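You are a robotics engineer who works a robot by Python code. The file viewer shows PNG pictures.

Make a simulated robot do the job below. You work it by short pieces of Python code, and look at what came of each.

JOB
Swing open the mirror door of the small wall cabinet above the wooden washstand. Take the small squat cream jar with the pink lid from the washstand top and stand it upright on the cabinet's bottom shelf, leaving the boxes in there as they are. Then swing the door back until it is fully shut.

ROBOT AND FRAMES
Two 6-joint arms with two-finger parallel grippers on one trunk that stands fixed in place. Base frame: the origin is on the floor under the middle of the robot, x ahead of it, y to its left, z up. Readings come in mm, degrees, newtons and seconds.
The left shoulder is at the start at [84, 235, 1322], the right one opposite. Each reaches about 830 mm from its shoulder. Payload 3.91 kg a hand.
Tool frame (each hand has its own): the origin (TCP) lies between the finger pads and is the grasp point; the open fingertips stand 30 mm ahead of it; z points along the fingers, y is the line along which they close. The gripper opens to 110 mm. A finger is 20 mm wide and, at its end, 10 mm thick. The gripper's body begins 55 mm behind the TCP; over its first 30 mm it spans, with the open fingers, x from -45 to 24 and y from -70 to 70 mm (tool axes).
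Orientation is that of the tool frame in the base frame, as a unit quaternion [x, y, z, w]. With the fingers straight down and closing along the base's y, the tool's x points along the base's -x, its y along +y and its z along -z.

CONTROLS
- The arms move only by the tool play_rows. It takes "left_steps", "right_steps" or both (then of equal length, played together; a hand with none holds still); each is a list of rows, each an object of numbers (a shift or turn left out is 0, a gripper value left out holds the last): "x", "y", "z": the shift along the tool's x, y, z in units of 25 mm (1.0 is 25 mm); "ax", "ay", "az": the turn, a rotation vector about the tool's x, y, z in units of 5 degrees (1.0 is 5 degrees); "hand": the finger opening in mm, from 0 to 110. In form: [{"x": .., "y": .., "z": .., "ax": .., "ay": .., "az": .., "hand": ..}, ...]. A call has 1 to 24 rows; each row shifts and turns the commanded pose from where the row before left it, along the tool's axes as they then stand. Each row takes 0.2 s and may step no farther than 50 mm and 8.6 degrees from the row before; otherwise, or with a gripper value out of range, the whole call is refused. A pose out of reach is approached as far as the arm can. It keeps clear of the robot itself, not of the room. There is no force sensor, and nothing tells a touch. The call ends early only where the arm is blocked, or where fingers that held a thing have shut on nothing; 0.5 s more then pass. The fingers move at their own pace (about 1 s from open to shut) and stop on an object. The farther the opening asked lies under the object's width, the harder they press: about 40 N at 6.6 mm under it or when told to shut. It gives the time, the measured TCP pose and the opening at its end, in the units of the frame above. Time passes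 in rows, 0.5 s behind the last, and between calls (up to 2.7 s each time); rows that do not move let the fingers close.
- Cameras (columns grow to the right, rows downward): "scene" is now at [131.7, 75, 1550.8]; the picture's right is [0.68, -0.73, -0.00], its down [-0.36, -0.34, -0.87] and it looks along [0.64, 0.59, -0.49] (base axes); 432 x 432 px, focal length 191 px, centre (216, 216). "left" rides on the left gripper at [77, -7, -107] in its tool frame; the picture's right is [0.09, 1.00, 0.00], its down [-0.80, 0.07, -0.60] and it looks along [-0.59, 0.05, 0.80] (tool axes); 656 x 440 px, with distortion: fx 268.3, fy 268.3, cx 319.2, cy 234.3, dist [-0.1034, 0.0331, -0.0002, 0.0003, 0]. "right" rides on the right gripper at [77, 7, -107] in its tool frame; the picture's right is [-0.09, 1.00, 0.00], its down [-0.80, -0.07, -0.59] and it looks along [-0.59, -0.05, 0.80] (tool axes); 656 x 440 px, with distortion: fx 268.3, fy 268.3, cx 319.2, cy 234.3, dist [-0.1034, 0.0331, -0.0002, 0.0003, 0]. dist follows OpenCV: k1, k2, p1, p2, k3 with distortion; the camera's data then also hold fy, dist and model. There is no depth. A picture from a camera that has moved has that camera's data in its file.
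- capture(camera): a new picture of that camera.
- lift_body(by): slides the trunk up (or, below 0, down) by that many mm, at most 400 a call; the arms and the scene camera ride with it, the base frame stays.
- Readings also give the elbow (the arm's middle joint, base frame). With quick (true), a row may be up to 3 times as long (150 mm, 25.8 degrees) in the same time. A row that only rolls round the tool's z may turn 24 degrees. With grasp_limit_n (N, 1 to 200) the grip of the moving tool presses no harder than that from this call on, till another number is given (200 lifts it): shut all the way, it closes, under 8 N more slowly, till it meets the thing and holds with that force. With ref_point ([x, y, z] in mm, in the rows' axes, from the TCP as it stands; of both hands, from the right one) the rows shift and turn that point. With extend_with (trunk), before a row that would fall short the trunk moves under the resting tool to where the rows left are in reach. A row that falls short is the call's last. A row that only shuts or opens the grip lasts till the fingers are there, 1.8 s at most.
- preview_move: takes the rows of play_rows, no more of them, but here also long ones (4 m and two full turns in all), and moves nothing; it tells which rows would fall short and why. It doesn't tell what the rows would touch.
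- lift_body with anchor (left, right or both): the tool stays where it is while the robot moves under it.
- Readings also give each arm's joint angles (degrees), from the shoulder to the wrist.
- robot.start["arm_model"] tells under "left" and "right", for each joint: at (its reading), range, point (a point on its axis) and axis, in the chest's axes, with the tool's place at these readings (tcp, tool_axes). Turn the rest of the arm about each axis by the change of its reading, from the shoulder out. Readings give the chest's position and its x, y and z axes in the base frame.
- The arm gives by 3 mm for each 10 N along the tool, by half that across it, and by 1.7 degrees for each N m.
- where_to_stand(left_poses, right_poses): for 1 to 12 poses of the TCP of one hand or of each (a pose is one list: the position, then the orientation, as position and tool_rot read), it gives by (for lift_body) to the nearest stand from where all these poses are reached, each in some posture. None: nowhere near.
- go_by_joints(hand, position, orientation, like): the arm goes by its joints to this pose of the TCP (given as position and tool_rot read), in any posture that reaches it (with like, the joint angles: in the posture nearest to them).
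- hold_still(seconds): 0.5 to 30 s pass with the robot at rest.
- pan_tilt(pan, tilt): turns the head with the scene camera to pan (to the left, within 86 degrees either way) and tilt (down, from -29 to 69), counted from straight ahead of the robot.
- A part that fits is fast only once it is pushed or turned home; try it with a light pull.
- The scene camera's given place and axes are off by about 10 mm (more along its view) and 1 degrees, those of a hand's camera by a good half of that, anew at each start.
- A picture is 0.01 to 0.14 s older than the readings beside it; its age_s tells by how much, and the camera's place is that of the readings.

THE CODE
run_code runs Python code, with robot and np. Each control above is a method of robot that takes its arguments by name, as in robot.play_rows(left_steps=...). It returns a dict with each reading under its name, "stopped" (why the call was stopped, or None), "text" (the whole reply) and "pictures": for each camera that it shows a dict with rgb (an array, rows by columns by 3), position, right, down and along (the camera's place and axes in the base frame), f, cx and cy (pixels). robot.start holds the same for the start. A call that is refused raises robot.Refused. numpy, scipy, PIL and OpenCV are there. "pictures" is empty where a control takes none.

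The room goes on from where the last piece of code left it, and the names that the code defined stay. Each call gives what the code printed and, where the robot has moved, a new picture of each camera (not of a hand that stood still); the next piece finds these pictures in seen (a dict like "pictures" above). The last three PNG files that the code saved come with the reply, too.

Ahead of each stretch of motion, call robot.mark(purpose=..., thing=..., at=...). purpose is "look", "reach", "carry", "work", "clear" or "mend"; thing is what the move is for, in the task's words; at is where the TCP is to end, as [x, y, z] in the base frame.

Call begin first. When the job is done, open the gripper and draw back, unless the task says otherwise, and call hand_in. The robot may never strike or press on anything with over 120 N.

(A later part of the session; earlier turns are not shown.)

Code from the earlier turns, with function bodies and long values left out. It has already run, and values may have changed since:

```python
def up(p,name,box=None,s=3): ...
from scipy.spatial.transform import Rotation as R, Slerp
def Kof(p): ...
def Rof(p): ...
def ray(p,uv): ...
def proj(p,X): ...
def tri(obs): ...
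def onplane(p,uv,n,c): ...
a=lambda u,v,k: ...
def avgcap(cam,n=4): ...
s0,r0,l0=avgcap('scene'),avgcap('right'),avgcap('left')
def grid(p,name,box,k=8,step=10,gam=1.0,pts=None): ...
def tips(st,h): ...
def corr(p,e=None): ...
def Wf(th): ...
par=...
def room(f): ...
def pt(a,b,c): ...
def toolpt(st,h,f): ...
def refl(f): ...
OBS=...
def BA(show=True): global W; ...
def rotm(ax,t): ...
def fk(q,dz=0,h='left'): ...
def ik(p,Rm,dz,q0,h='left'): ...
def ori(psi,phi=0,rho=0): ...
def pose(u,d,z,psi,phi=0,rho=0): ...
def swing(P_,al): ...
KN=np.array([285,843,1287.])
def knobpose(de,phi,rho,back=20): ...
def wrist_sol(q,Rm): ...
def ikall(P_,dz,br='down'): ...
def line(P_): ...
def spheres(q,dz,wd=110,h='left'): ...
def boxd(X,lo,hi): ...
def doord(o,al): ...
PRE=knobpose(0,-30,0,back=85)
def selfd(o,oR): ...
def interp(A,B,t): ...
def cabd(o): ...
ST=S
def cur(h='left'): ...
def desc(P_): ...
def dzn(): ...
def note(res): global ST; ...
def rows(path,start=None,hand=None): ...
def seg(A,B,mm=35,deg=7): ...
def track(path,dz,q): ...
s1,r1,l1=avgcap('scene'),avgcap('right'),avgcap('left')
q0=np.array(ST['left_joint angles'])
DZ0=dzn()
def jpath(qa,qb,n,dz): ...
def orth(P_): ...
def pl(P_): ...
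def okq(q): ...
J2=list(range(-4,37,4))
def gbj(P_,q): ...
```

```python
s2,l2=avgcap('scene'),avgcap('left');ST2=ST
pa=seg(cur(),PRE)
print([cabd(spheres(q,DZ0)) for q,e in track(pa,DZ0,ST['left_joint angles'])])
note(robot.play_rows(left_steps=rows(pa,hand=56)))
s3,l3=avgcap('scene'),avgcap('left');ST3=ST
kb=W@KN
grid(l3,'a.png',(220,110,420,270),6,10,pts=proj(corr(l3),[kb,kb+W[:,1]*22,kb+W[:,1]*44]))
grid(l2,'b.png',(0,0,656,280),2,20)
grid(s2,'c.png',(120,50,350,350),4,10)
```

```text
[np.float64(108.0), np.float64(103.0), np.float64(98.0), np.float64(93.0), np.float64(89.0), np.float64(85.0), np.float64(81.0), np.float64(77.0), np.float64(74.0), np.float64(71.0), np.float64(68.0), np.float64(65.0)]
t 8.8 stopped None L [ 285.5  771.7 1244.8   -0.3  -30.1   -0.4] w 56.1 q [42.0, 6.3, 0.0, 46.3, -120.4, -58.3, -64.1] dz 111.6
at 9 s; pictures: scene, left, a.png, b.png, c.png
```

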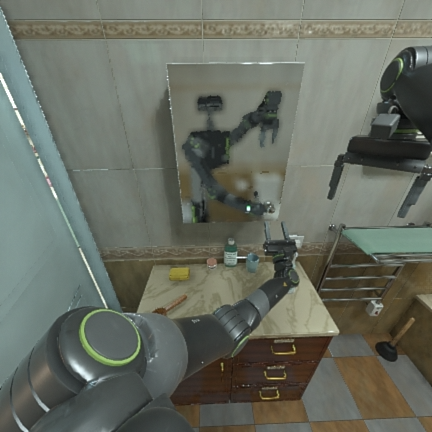

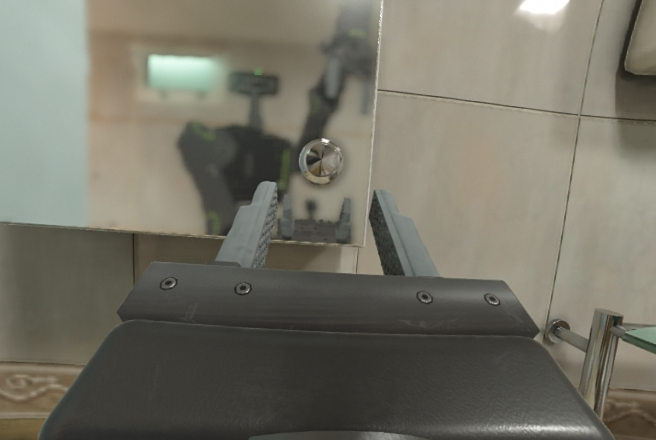

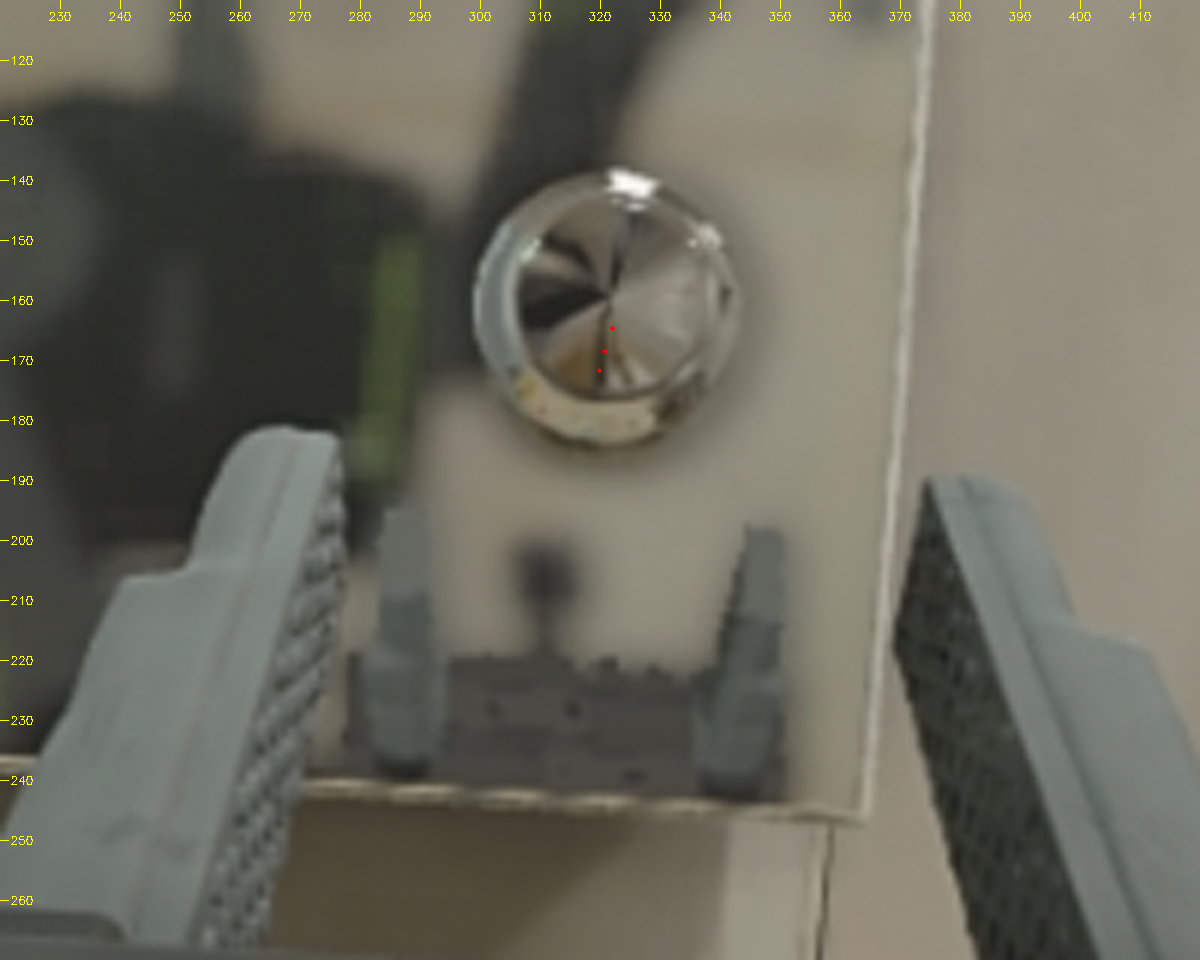

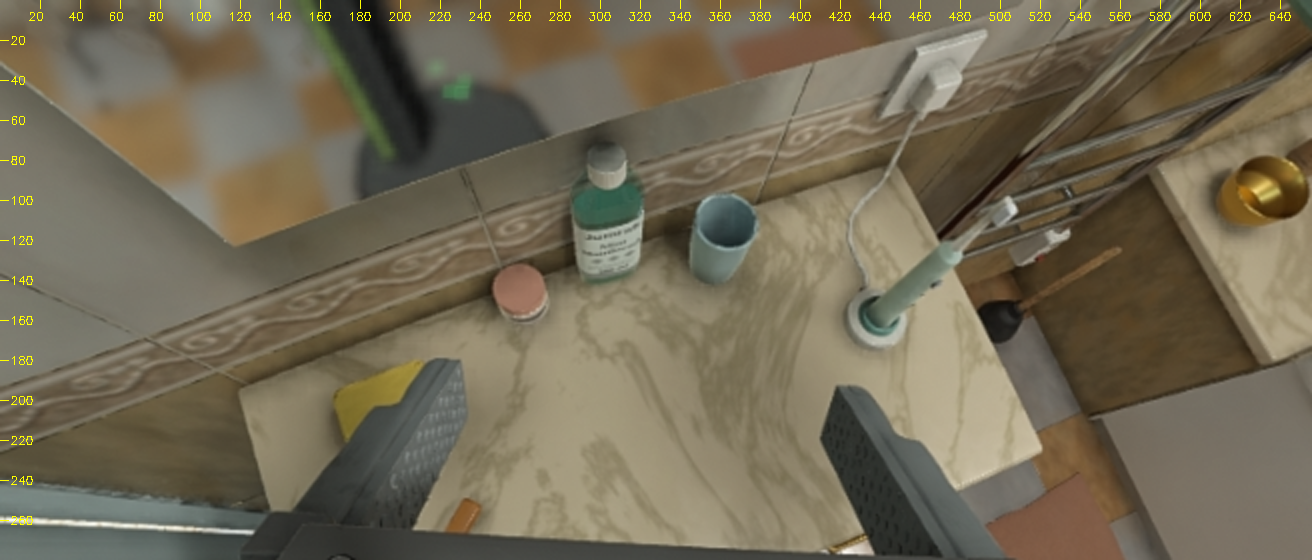

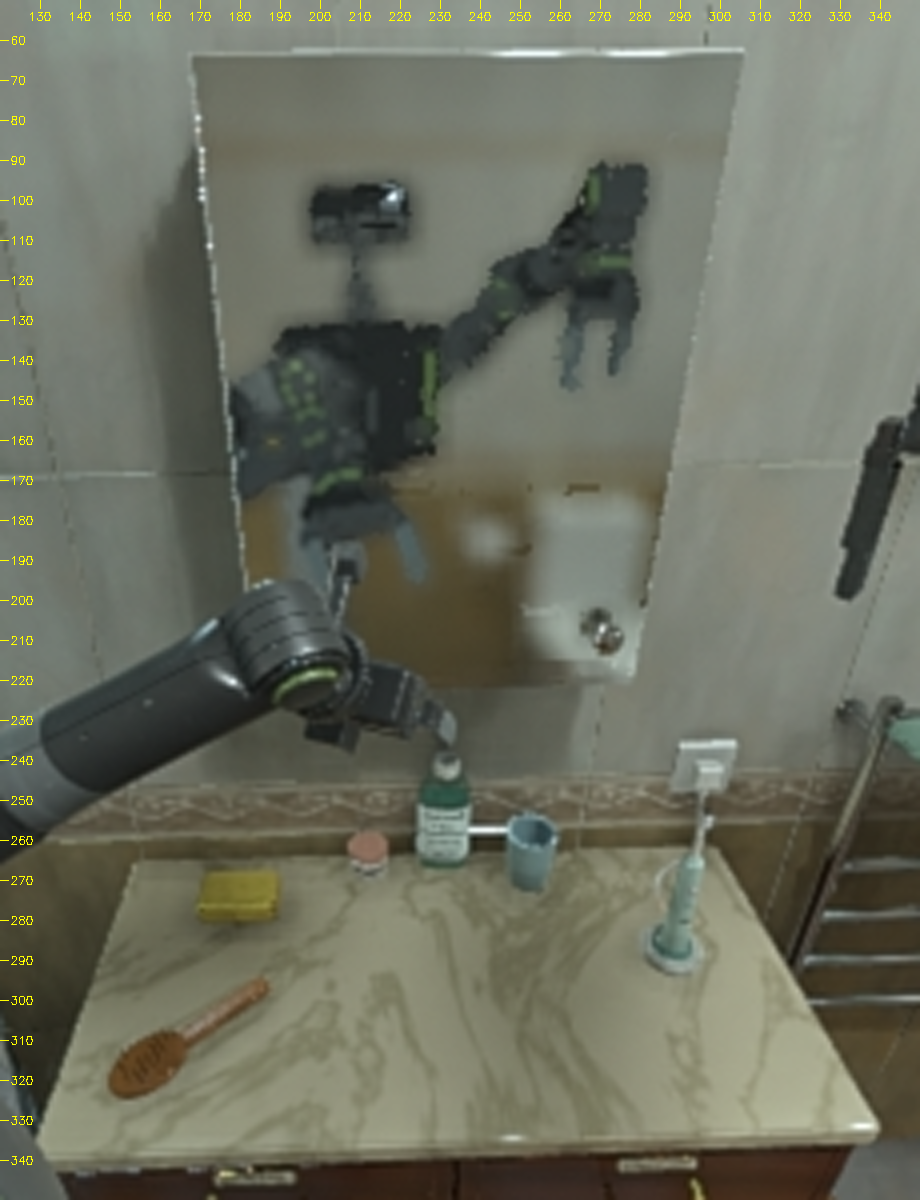

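```python
par.update(kd0=838.,e5=100.,e6=1400.,e7=1300.,e8=250.,kd2=845.)
for i,o in enumerate(OBS):
    if o[0] is r0 and np.allclose(o[1],a(333,835,4)+[470,80]): OBS[i]=(r0,np.array([555.3,290]),o[2],.7)
OBS+=[(l3,(321.5,159.3),pt('ku','kd0','kz'),.7),(r0,(552.25,286.3),pt('ku','kd0','kz'),.5),(l3,(321.1,161.7),pt('ku','kd','kz'),.7),
(r0,(567.5,302.5),refl(pt('ku','kd','kz')),1.),
(l3,(364.6,247.3),pt('dr','dd','db'),1),(l3,(0,223),pt('e5','dd','db'),1),(l3,(383,0),pt('dr','dd','e6'),1.2),
(l2,(115,123.3),pt('dl','dd','db'),.8),(l2,(0,32),pt('dl','dd','e7'),1),(l2,(406,31.5),pt('e8','dd','db'),1),
(l3,(287.5,202),refl(toolpt(ST3,'left',(0,-32.5,30))),1.2),(l3,(346.9,205.5),refl(toolpt(ST3,'left',(0,32.5,30))),1.2),
(l2,a(519,289,2),pt('ju','jd','jz'),.6),(l2,a(238,389,2),pt('cl','cb','cz'),.7),(l2,a(896,164,2),pt('cr','cb','cz'),.8),(l2,a(1042,451,2),pt('cr','cf','cz'),.8),
(l2,a(606,157,2),pt('bu','bd','bz'),1),(l2,a(727,221,2),pt('pu','pd','pz'),.7),
(s2,a(190,53,4)+[120,50],pt('dl','dd','dt'),.6),(s2,a(745,52,4)+[120,50],pt('dr','dd','dt'),.6),(s2,a(608,638,4)+[120,50],pt('ku','kd','kz'),.7),
(s2,a(368,846,4)+[120,50],pt('ju','jd','jz'),.6)]
BA()
c3=corr(l3);kb=W@[par['ku'],par['kd'],par['kz']];print('knob dia',45.3/268.3*(kb-c3['position'])@c3['along'],'in tool',cur()[1].T@(kb-cur()[0]))
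grid(r1,'a.png',(480,210,560,280),12,5,gam=.7,pts=proj(corr(r1),[kb,W@[par['ku'],par['kd0'],par['kz']],W@[par['ku'],par['dd'],par['kz']],refl(pt('ku','kd','kz'))(par)]))
r3=avgcap('right');grid(r3,'b.png',(380,60,656,300),4,10,gam=.7,pts=proj(corr(r3),tips(ST,'left')))
```

```text
{'scene': array([-6.89,  0.23,  3.15, -0.11,  0.55, -0.26]), 'left': array([-2.11,  2.36, -3.84, -0.17,  0.61, -0.57]), 'right': array([ 1.67, -0.45, -0.16,  0.72, -0.06,  0.15])}
th=44.9±0.1, t0u=263.4±2.3, t0d=526.3±1.6, tu=332.9±0.6, td=331.5±0.6, cz=835.8±2.9, cl=-323.3±2.3, cr=557.7±2.8, cf=592.0±1.3, cb=1016.4±2.2, ju=27.9±1.8, jd=988.3±2.3, jz=877.9±3.2, ku=282.9±1.5, kd=844.4±1.5, kz=1289.1±0.5, dd=866.4±1.1, dl=-88.7±1.7, dr=326.2±1.5, db=1222.1±0.7, dt=1774.0±1.5, bu=137.9±2.0, bd=1001.7±3.8, bz=1022.6±3.9, pu=258.2±2.3, pd=958.4±3.0, pz=927.4±4.1, hu=-104.3±2.8, hd=790.6±6.5, hz=837.5±12.3, bx=22.2±3.0, bzz=-61.9±2.6, by1=25.2±1.4, by2=45.9±2.5, e1=301.3±1.8, e2=124.8±1.7, e3=1316.4±1.5, e4=1432.9±0.9, kd0=832.9±1.5, e5=-1.8±3.2, e6=1434.0±1.7, e7=1306.4±0.8, e8=196.4±2.0, kd2=1037.9±0.0
rms 0.6550845201346273 [(13, 'right', [0.7, -2.0]), (14, 'right', [-0.2, 2.8]), (20, 'left', [-1.9, -1.5]), (26, 'left', [-0.2, 2.0]), (83, 'left', [0.2, -2.0]), (84, 'left', [-0.7, -1.8])]
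knob dia 34.51922053438614 in tool [ 2.1  -0.68 84.73]
at 9 s; pictures: a.png, b.png
```

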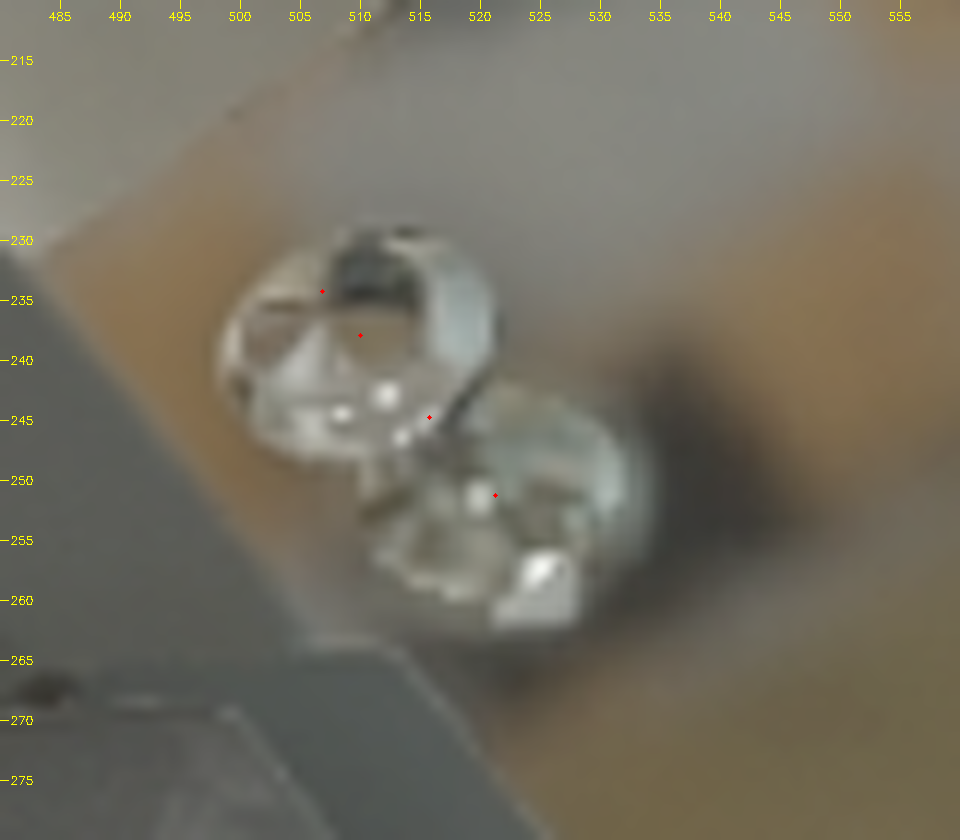

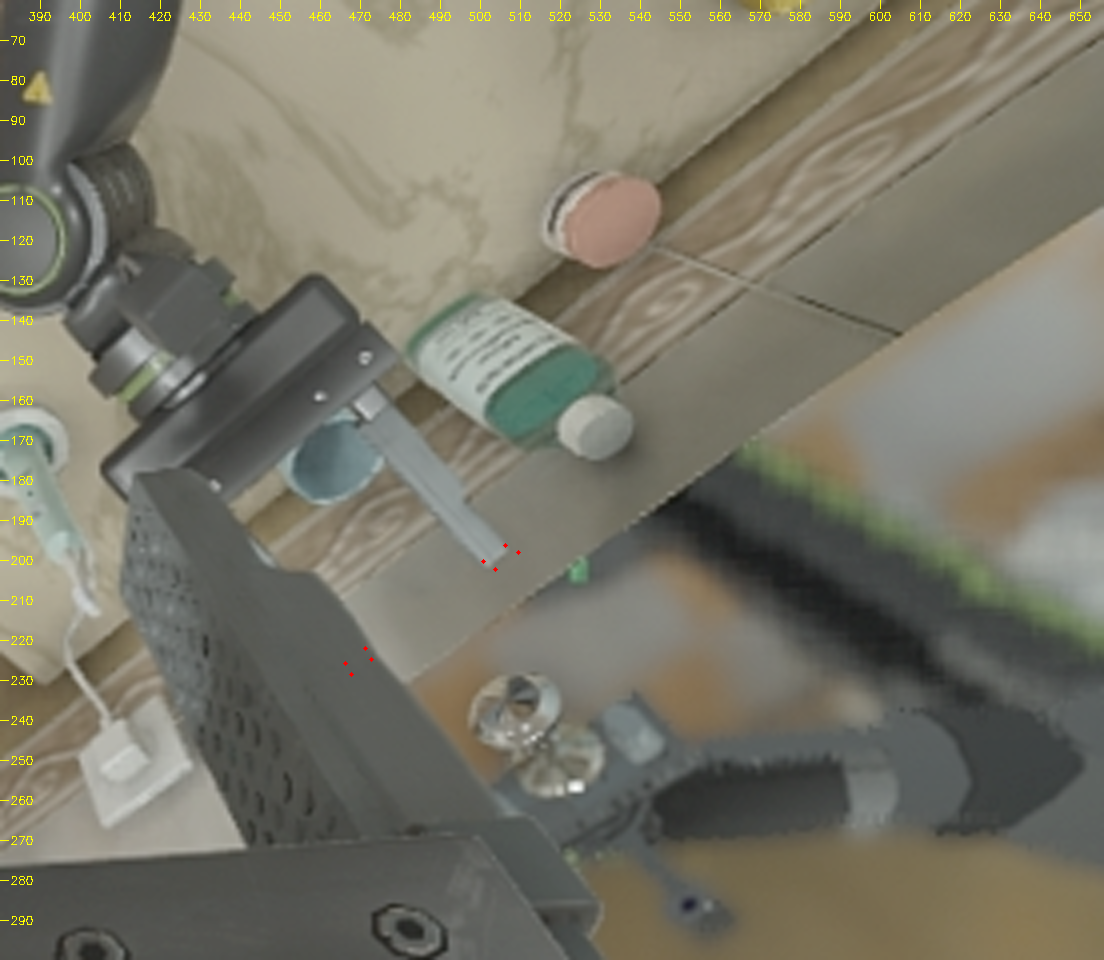

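```python
KN=np.array([par['ku'],par['kd'],par['kz']]);HG=np.array([-87.,875.,0])
G=knobpose(0,-30,0,17)
robot.mark(purpose='reach',thing='mirror door knob',at=G[0].tolist())
rw=rows(seg(cur(),G,mm=20))+[{}, {'hand':0}]
note(robot.play_rows(left_steps=rw,grasp_limit_n=35))
print(desc(G))
l4,r4,s4=avgcap('left'),avgcap('right'),avgcap('scene');ST4=ST
grid(l4,'a.png',(220,130,420,290),5,10);grid(r4,'b.png',(440,170,600,300),6,10,gam=.7)
```

```text
t 12.2 stopped None L [ 283.4  829.4 1279.6    0.3  -29.9    0.3] w 34.2 q [50.1, 11.6, 0.0, 36.0, -118.7, -55.7, -60.0] dz 110.4
[ 282.9  829.7 1280.6   -0.   -30.     0. ]
at 12 s; pictures: scene, left, a.png, b.png
```

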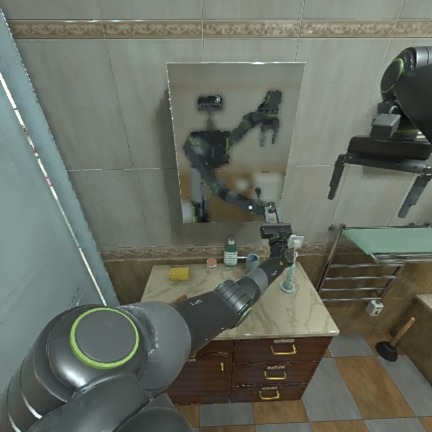

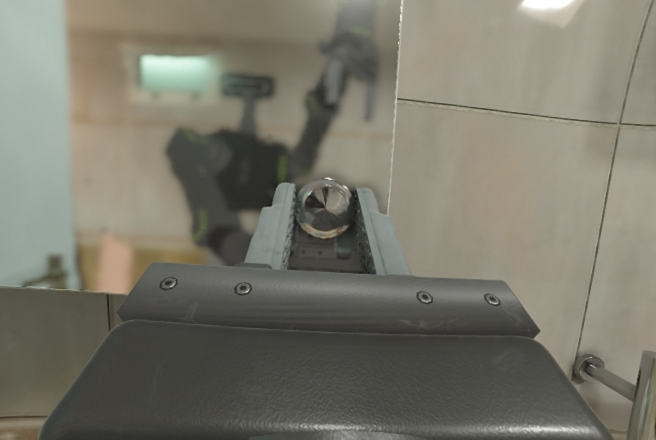

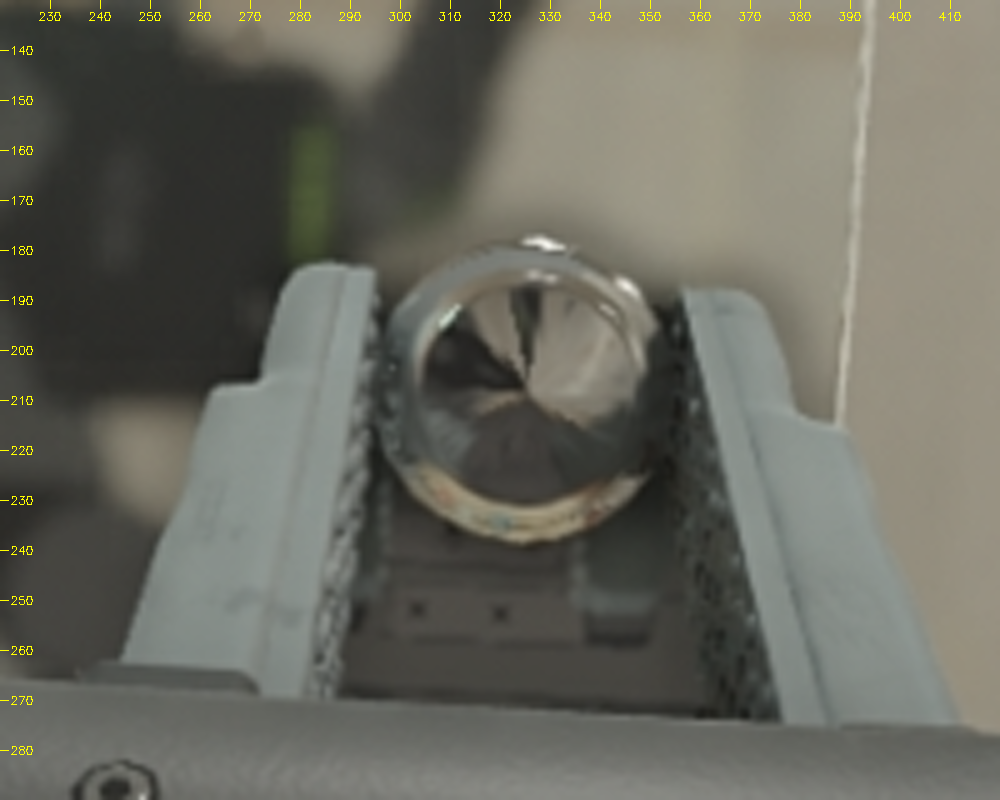

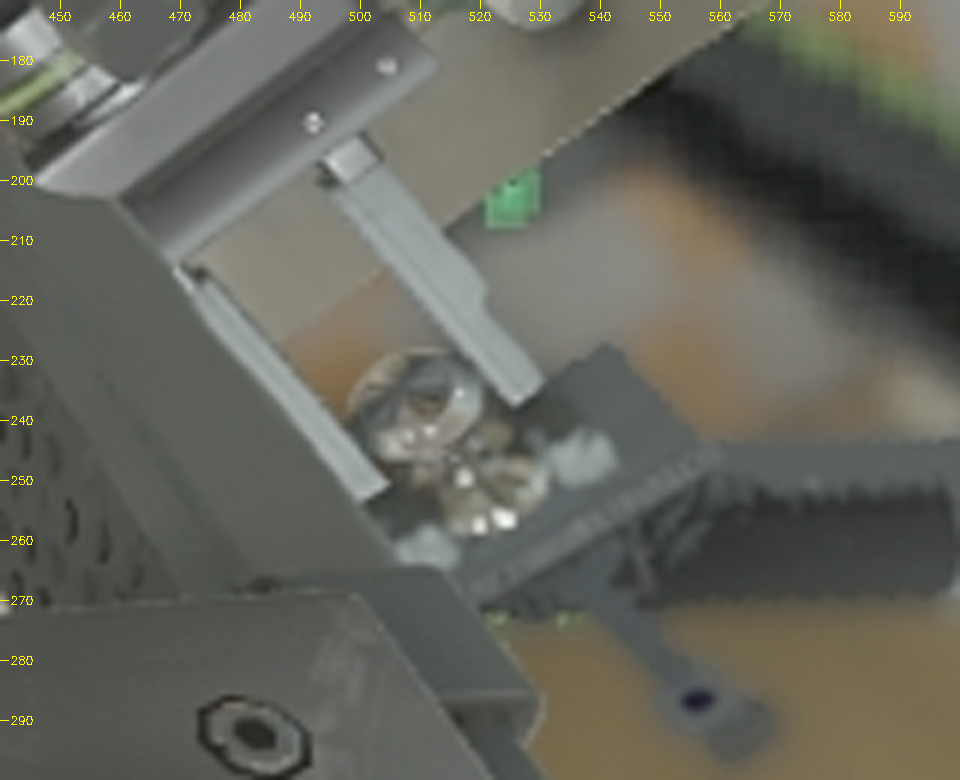

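```python
G0=cur()
robot.mark(purpose='work',thing='mirror door',at=swing(G0,98)[0].tolist())
als=[.7,2,4,6.5,9.5,13,17,21,25,29,33,37,40]
note(robot.play_rows(left_steps=rows([swing(G0,al) for al in als])))
print(desc(swing(G0,40)),cur()[1].T@(cur()[0]-swing(G0,40)[0]))
l5,r5,s5=avgcap('left'),avgcap('right'),avgcap('scene');ST5=ST
def doorpts(al): return np.array([swing((W@[u,par['dd'],z],np.eye(3)),al)[0] for u in(par['dl'],par['dr']) for z in np.linspace(par['db'],par['dt'],9)])
grid(l5,'a.png',(220,130,420,290),5,10);grid(r5,'b.png',(330,0,656,440),3,20,gam=.7,pts=proj(corr(r5),doorpts(40)));grid(s5,'c.png',(130,20,330,280),4,10,pts=proj(corr(s5),doorpts(40)))
```

```text
t 15.2 stopped None L [ 167.7  595.  1281.3   41.2  -29.4    0.5] w 34.2 q [-0.4, 12.8, 0.0, 114.7, -113.3, -10.4, -57.5] dz 110.5
[ 167.4  602.  1279.6   40.3  -29.9    0.3] [ 3.97  4.79 -3.5 ]
at 15 s; pictures: scene, left, a.png, b.png, c.png
```

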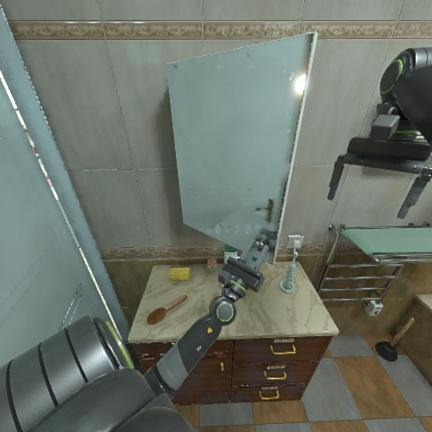

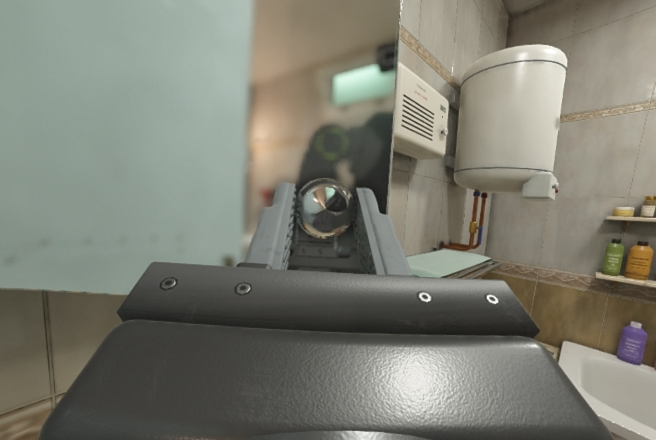

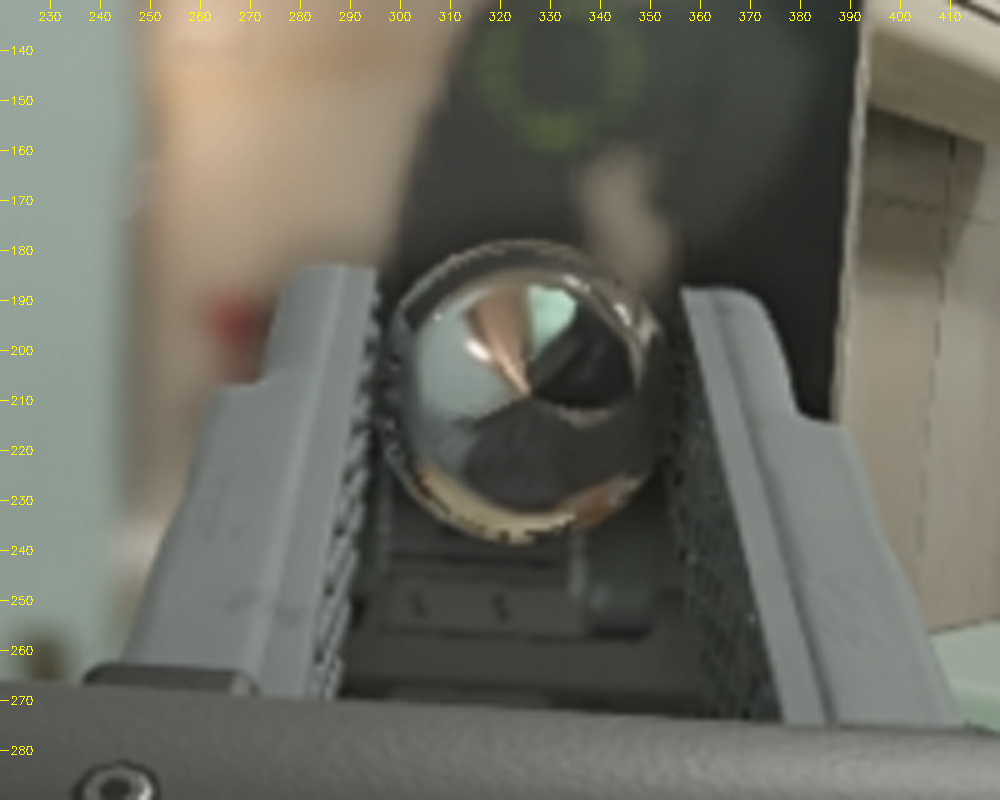

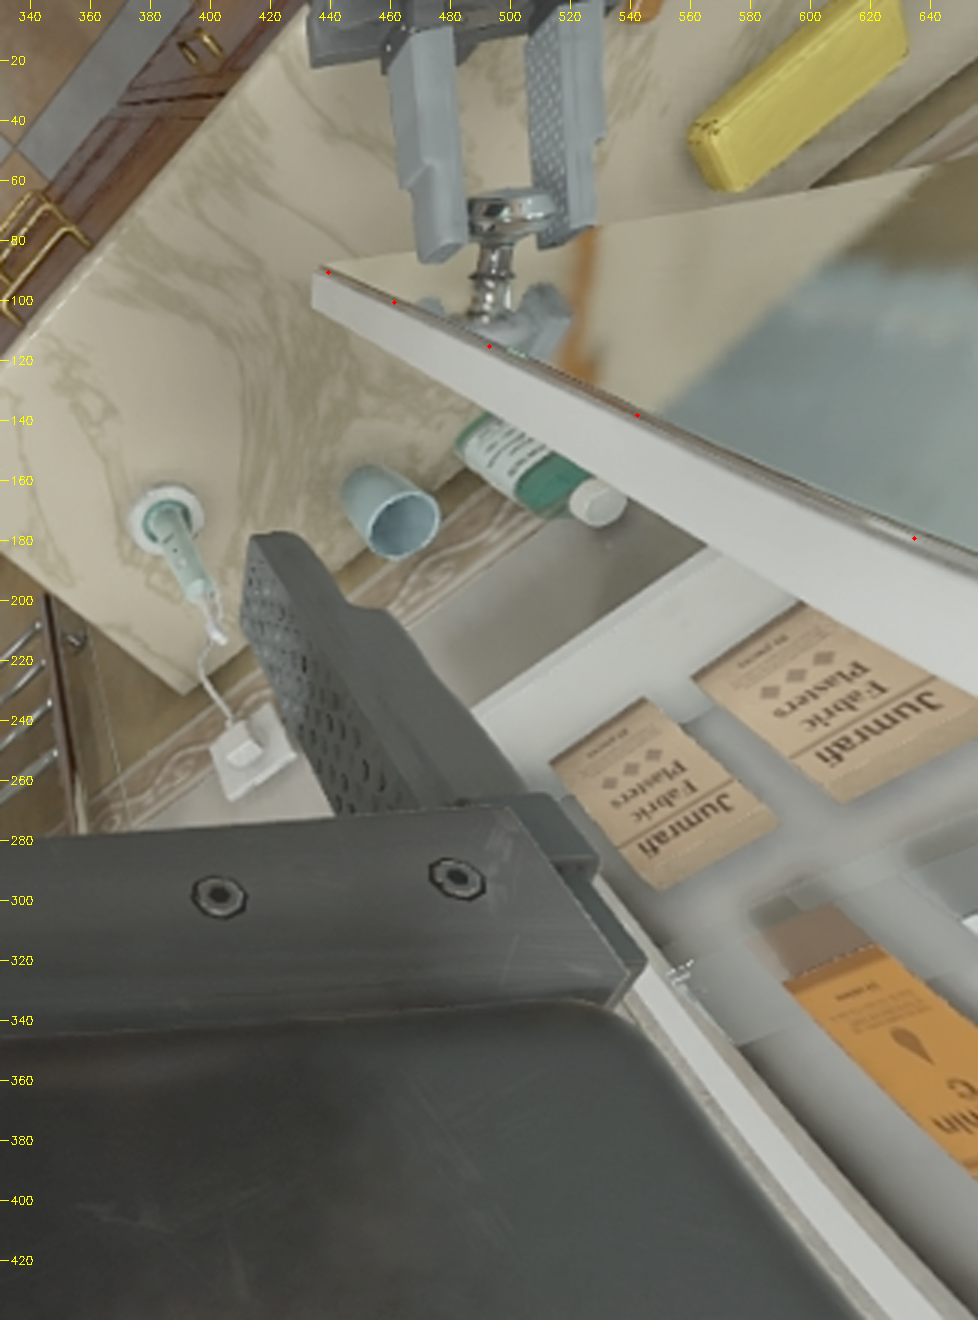

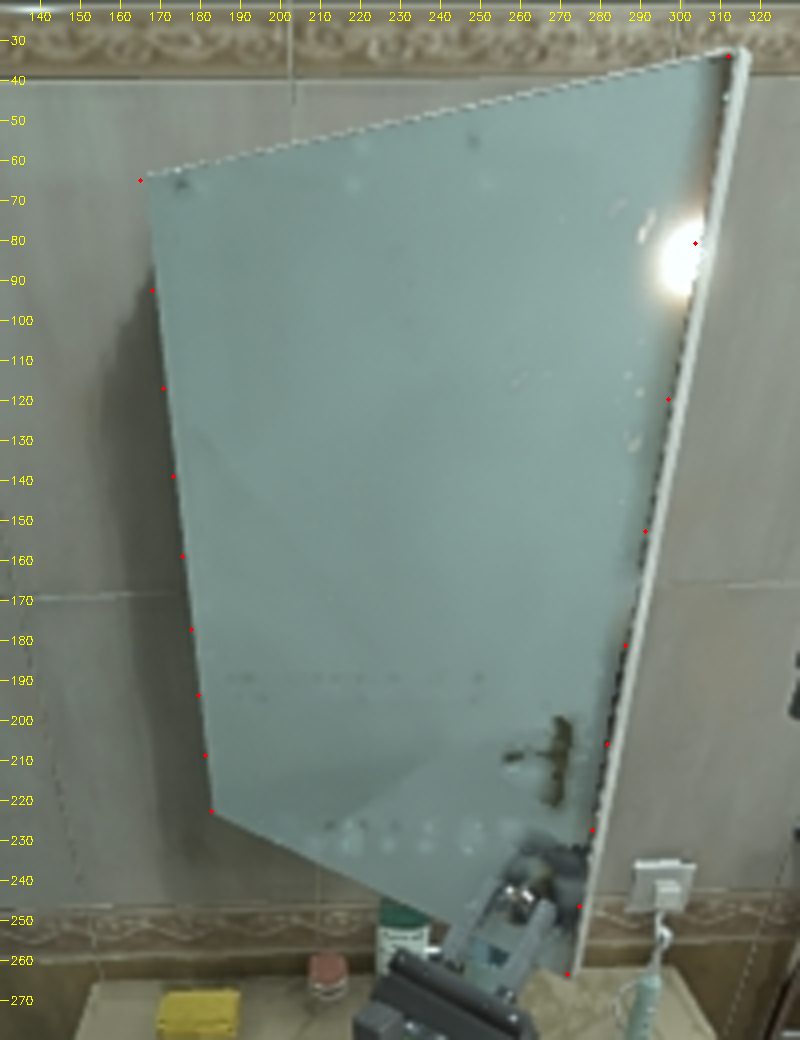

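```python
CMD=swing(G0,40)
def go(path,hand=None,tail=[],**kw):
    global CMD
    res=note(robot.play_rows(left_steps=rows(path,CMD,hand)+tail,**kw));CMD=path[-1]
    print('cmd',desc(CMD),'err(tool)',cur()[1].T@(cur()[0]-CMD[0]));return res
HG=np.array([-90.,868.,0])
pa=[swing(G0,al) for al in(42,45,48,51,54,58,62,66,70,74,77)]
print(robot.preview_move(left_steps=rows(pa,CMD))['text'])
go(pa)
l6,r6,s6=avgcap('left'),avgcap('right'),avgcap('scene');ST6=ST
grid(r6,'b.png',(400,0,656,440),3,20,gam=.8,pts=proj(corr(r6),doorpts(77)));grid(s6,'c.png',(130,0,330,300),4,10,pts=proj(corr(s6),doorpts(77)))
```

```text
every row is in reach
t 17.7 stopped None L [ -45.3  496.2 1280.8   77.4  -30.    -0.1] w 34.2 q [-42.4, 61.9, 0.0, 121.0, -145.3, -55.7, 15.4] dz 111.9
cmd [ -43.7  495.5 1279.6   77.3  -29.9    0.3] err(tool) [ 1.79 -1.09 -0.69]
at 18 s; pictures: scene, right, left, b.png, c.png
```

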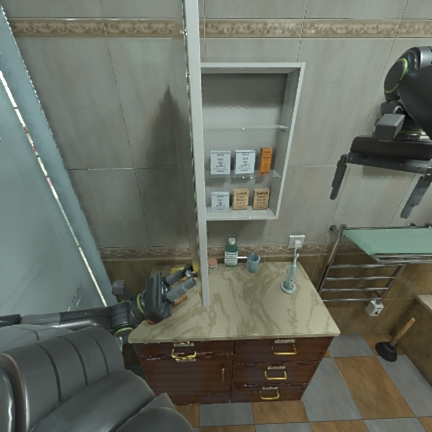

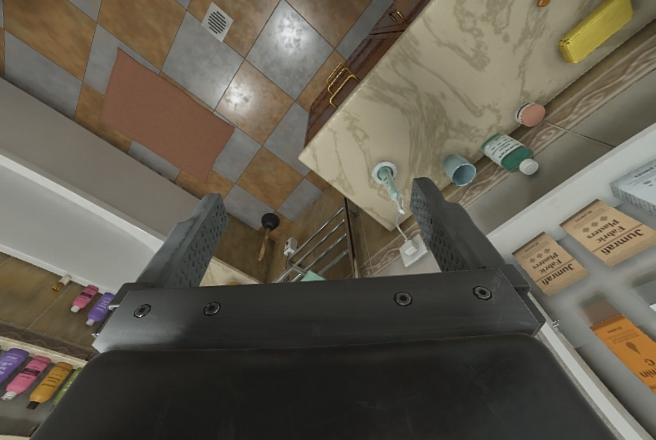

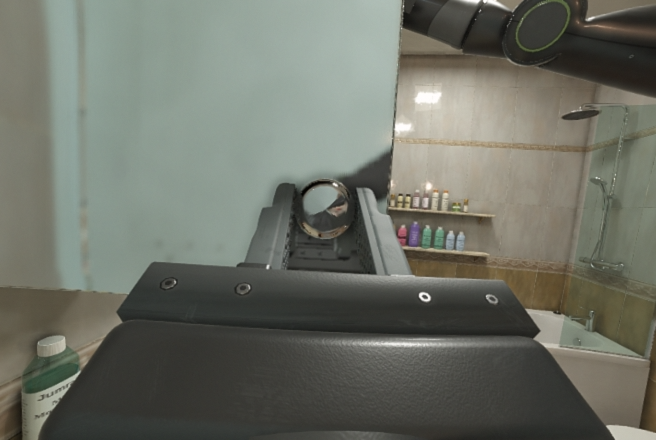

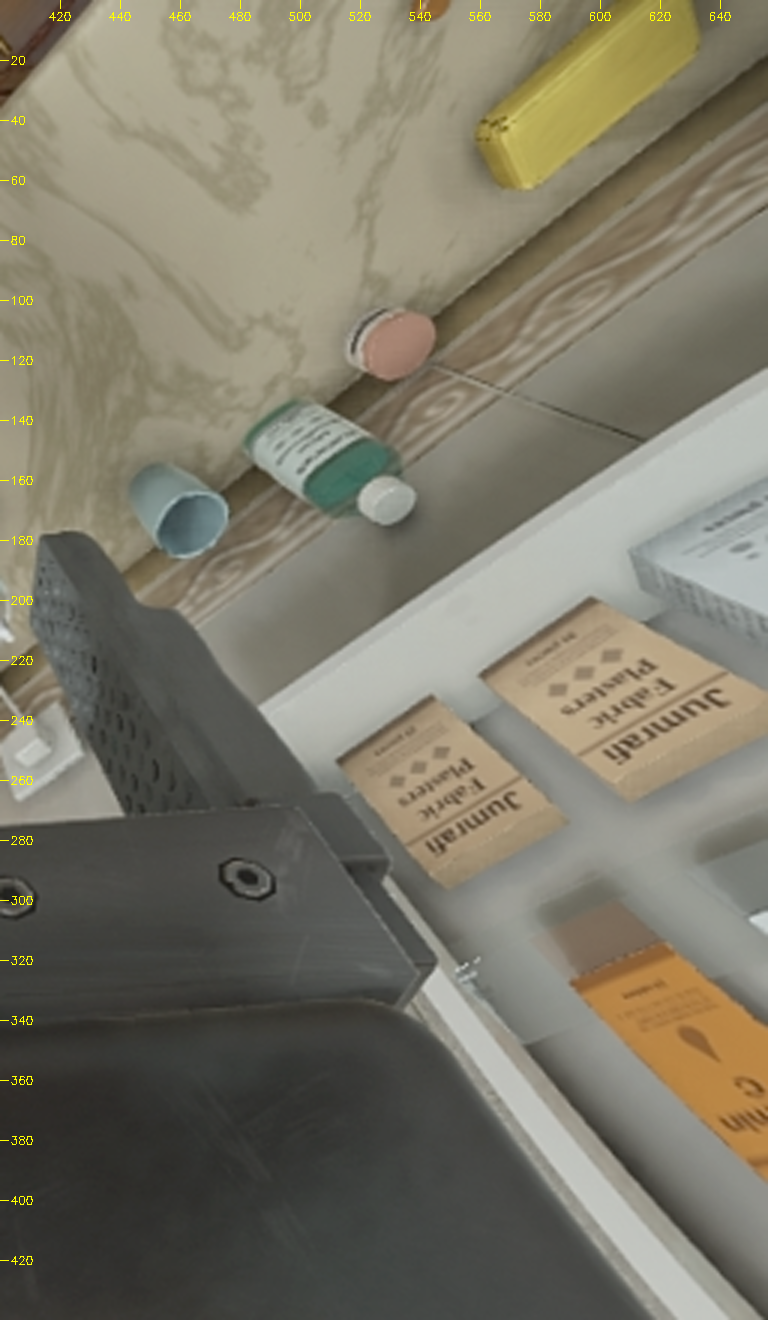

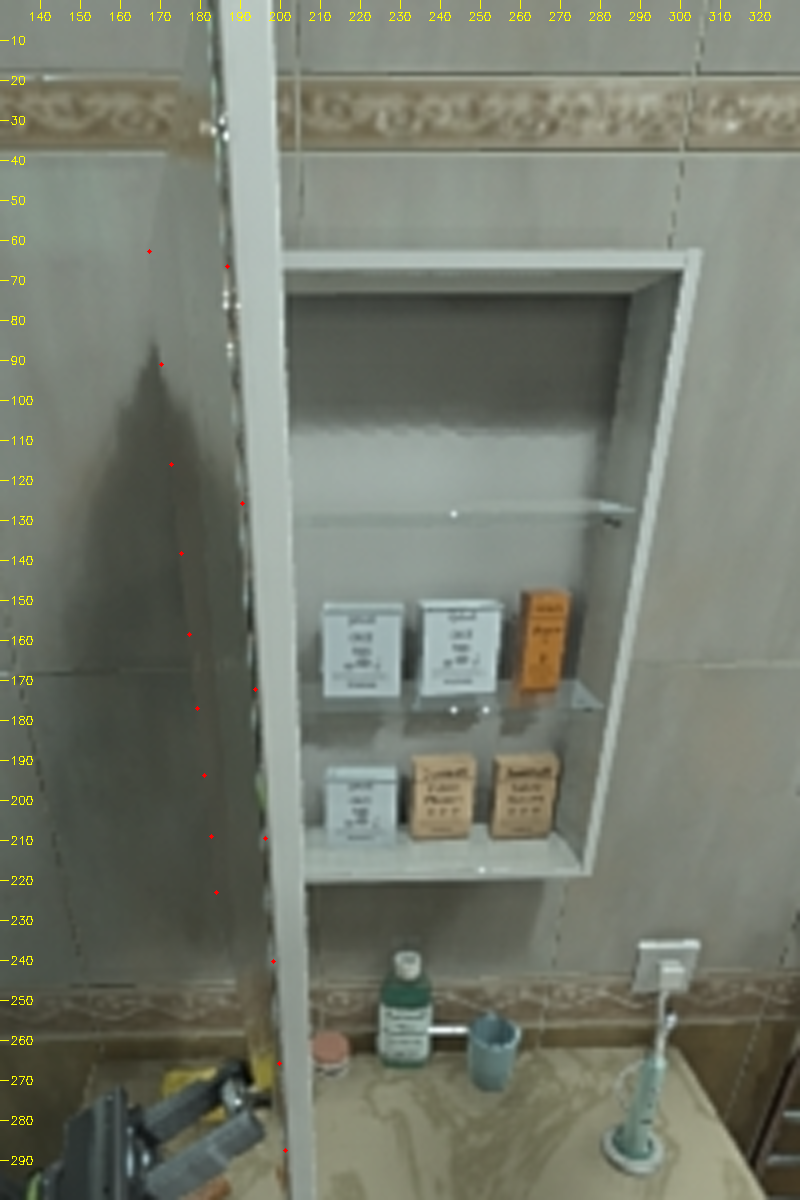

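```python
sc,rc=corr(s6),corr(r6)
S_=lambda u,v:a(u,v,4)+[130,0];R_=lambda u,v:a(u,v,3)+[400,0]
for nm,s_,r_ in(('box3 BR',(549,839),(335,761)),('box3 BL',(492,839),(432,695)),('box2 BR',(470,840),(480,675)),('box2 BL',(412,840),(593,597)),('box1 BR',(397,846),(629,551)),('orange BR',(555,691),(569,982)),('orange BL',(515,691),(668,941))):
    X,e=tri([(sc,S_(*s_)),(rc,R_(*r_))]);print(nm,X@W,e)
for z in(1232,1238,1244):
    print(z,[(onplane(rc,R_(*q),[0,0,1],z)@W).round().tolist() for q in((335,761),(593,597),(629,551),(275,722),(765,387))])
print('front',[(onplane(sc,S_(*q),W[:,1],886)@W).round().tolist() for q in((480,869),(480,881),(454,710),(454,513))])
grid(s6,'a.png',(195,140,295,230),11,5);grid(r6,'b.png',(470,110,656,370),4,10)
```

```text
box3 BR [ 297.06  959.29 1229.94] [[-0.0, -0.0], [-0.1, -0.1]]
box3 BL [ 227.96  954.68 1232.27] [[0.2, 0.3], [0.8, 0.3]]
box2 BR [ 201.71  961.76 1230.33] [[-0.1, -0.2], [-0.7, -0.3]]
box2 BL [ 132.66  958.21 1231.  ] [[0.1, 0.3], [1.2, 0.3]]
box1 BR [ 112.21  932.37 1237.21] [[0.2, 0.3], [1.3, 0.3]]
orange BR [ 280.12  955.26 1411.3 ] [[0.1, 0.3], [1.0, 0.7]]
orange BL [ 238.61  961.42 1408.96] [[0.1, 0.5], [2.3, 1.4]]
1232 [[297.0, 957.0, 1232.0], [134.0, 955.0, 1232.0], [111.0, 937.0, 1232.0], [308.0, 893.0, 1232.0], [44.0, 883.0, 1232.0]]
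1238 [[297.0, 949.0, 1238.0], [137.0, 947.0, 1238.0], [114.0, 929.0, 1238.0], [308.0, 886.0, 1238.0], [48.0, 876.0, 1238.0]]
1244 [[297.0, 941.0, 1244.0], [139.0, 939.0, 1244.0], [117.0, 921.0, 1244.0], [307.0, 879.0, 1244.0], [51.0, 870.0, 1244.0]]
front [[200.0, 886.0, 1233.0], [201.0, 886.0, 1217.0], [159.0, 886.0, 1416.0], [148.0, 886.0, 1595.0]]
at 18 s; pictures: a.png, b.png
```

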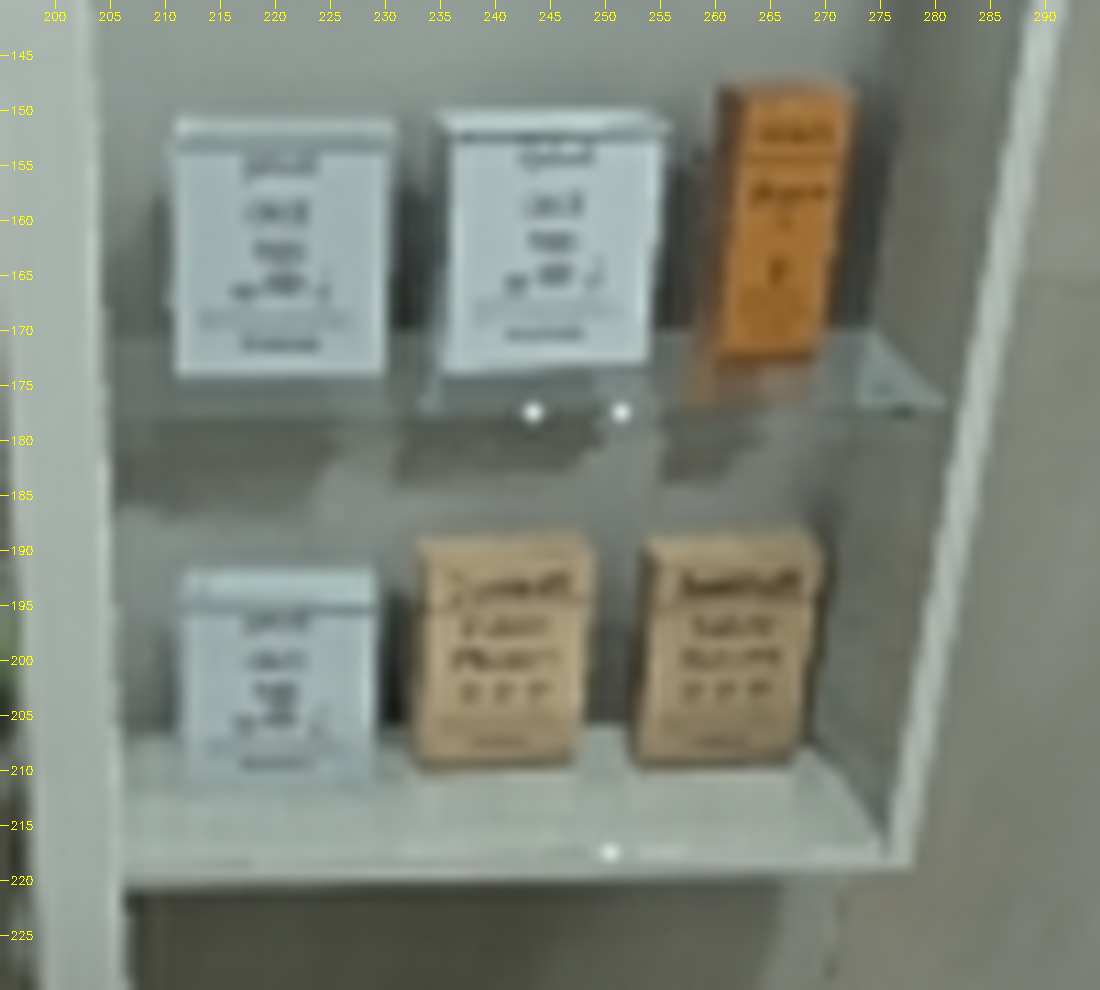

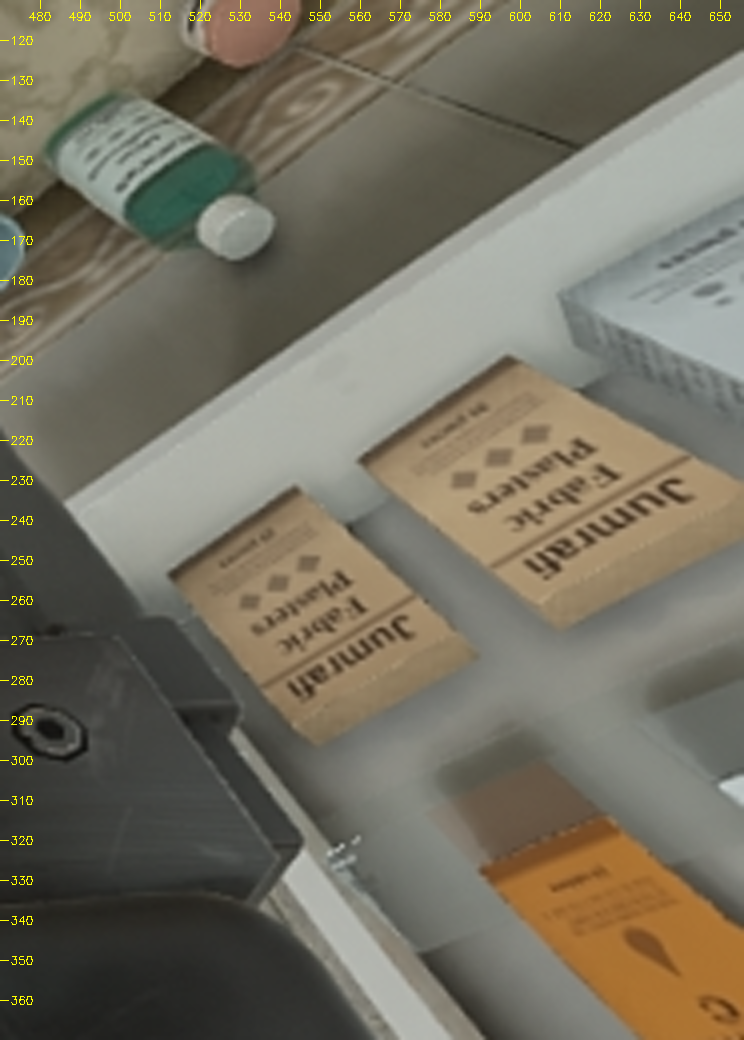

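```python
go([swing(G0,al) for al in(79,82,85,88,90,91.5)])
l7,s7=avgcap('left'),avgcap('scene');ST7=ST
grid(s7,'a.png',(170,130,290,240),10,5)
print(robot.preview_move(left_steps=rows([swing(G0,al) for al in(94,97,100,103,106,109,112)],CMD))['text'])
```

```text
t 19.2 stopped None L [-137.6  494.7 1280.    91.3  -30.    -0.2] w 34.2 q [-54.8, 77.4, 0.0, 106.5, -147.2, -86.5, 25.3] dz 110.0
cmd [-138.4  495.8 1279.6   91.8  -29.9    0.3] err(tool) [-0.06  1.01  0.89]
left hand would fall short: row 7 (row 7: joint 5 at its end (1 is at the shoulder); short by 20.0 mm and 3.0 degrees; the last pose is in reach with the trunk moved by -650.0 mm; with extend_with the robot looks for a place from which the rows are in reach)
at 19 s; pictures: scene, left, a.png
```

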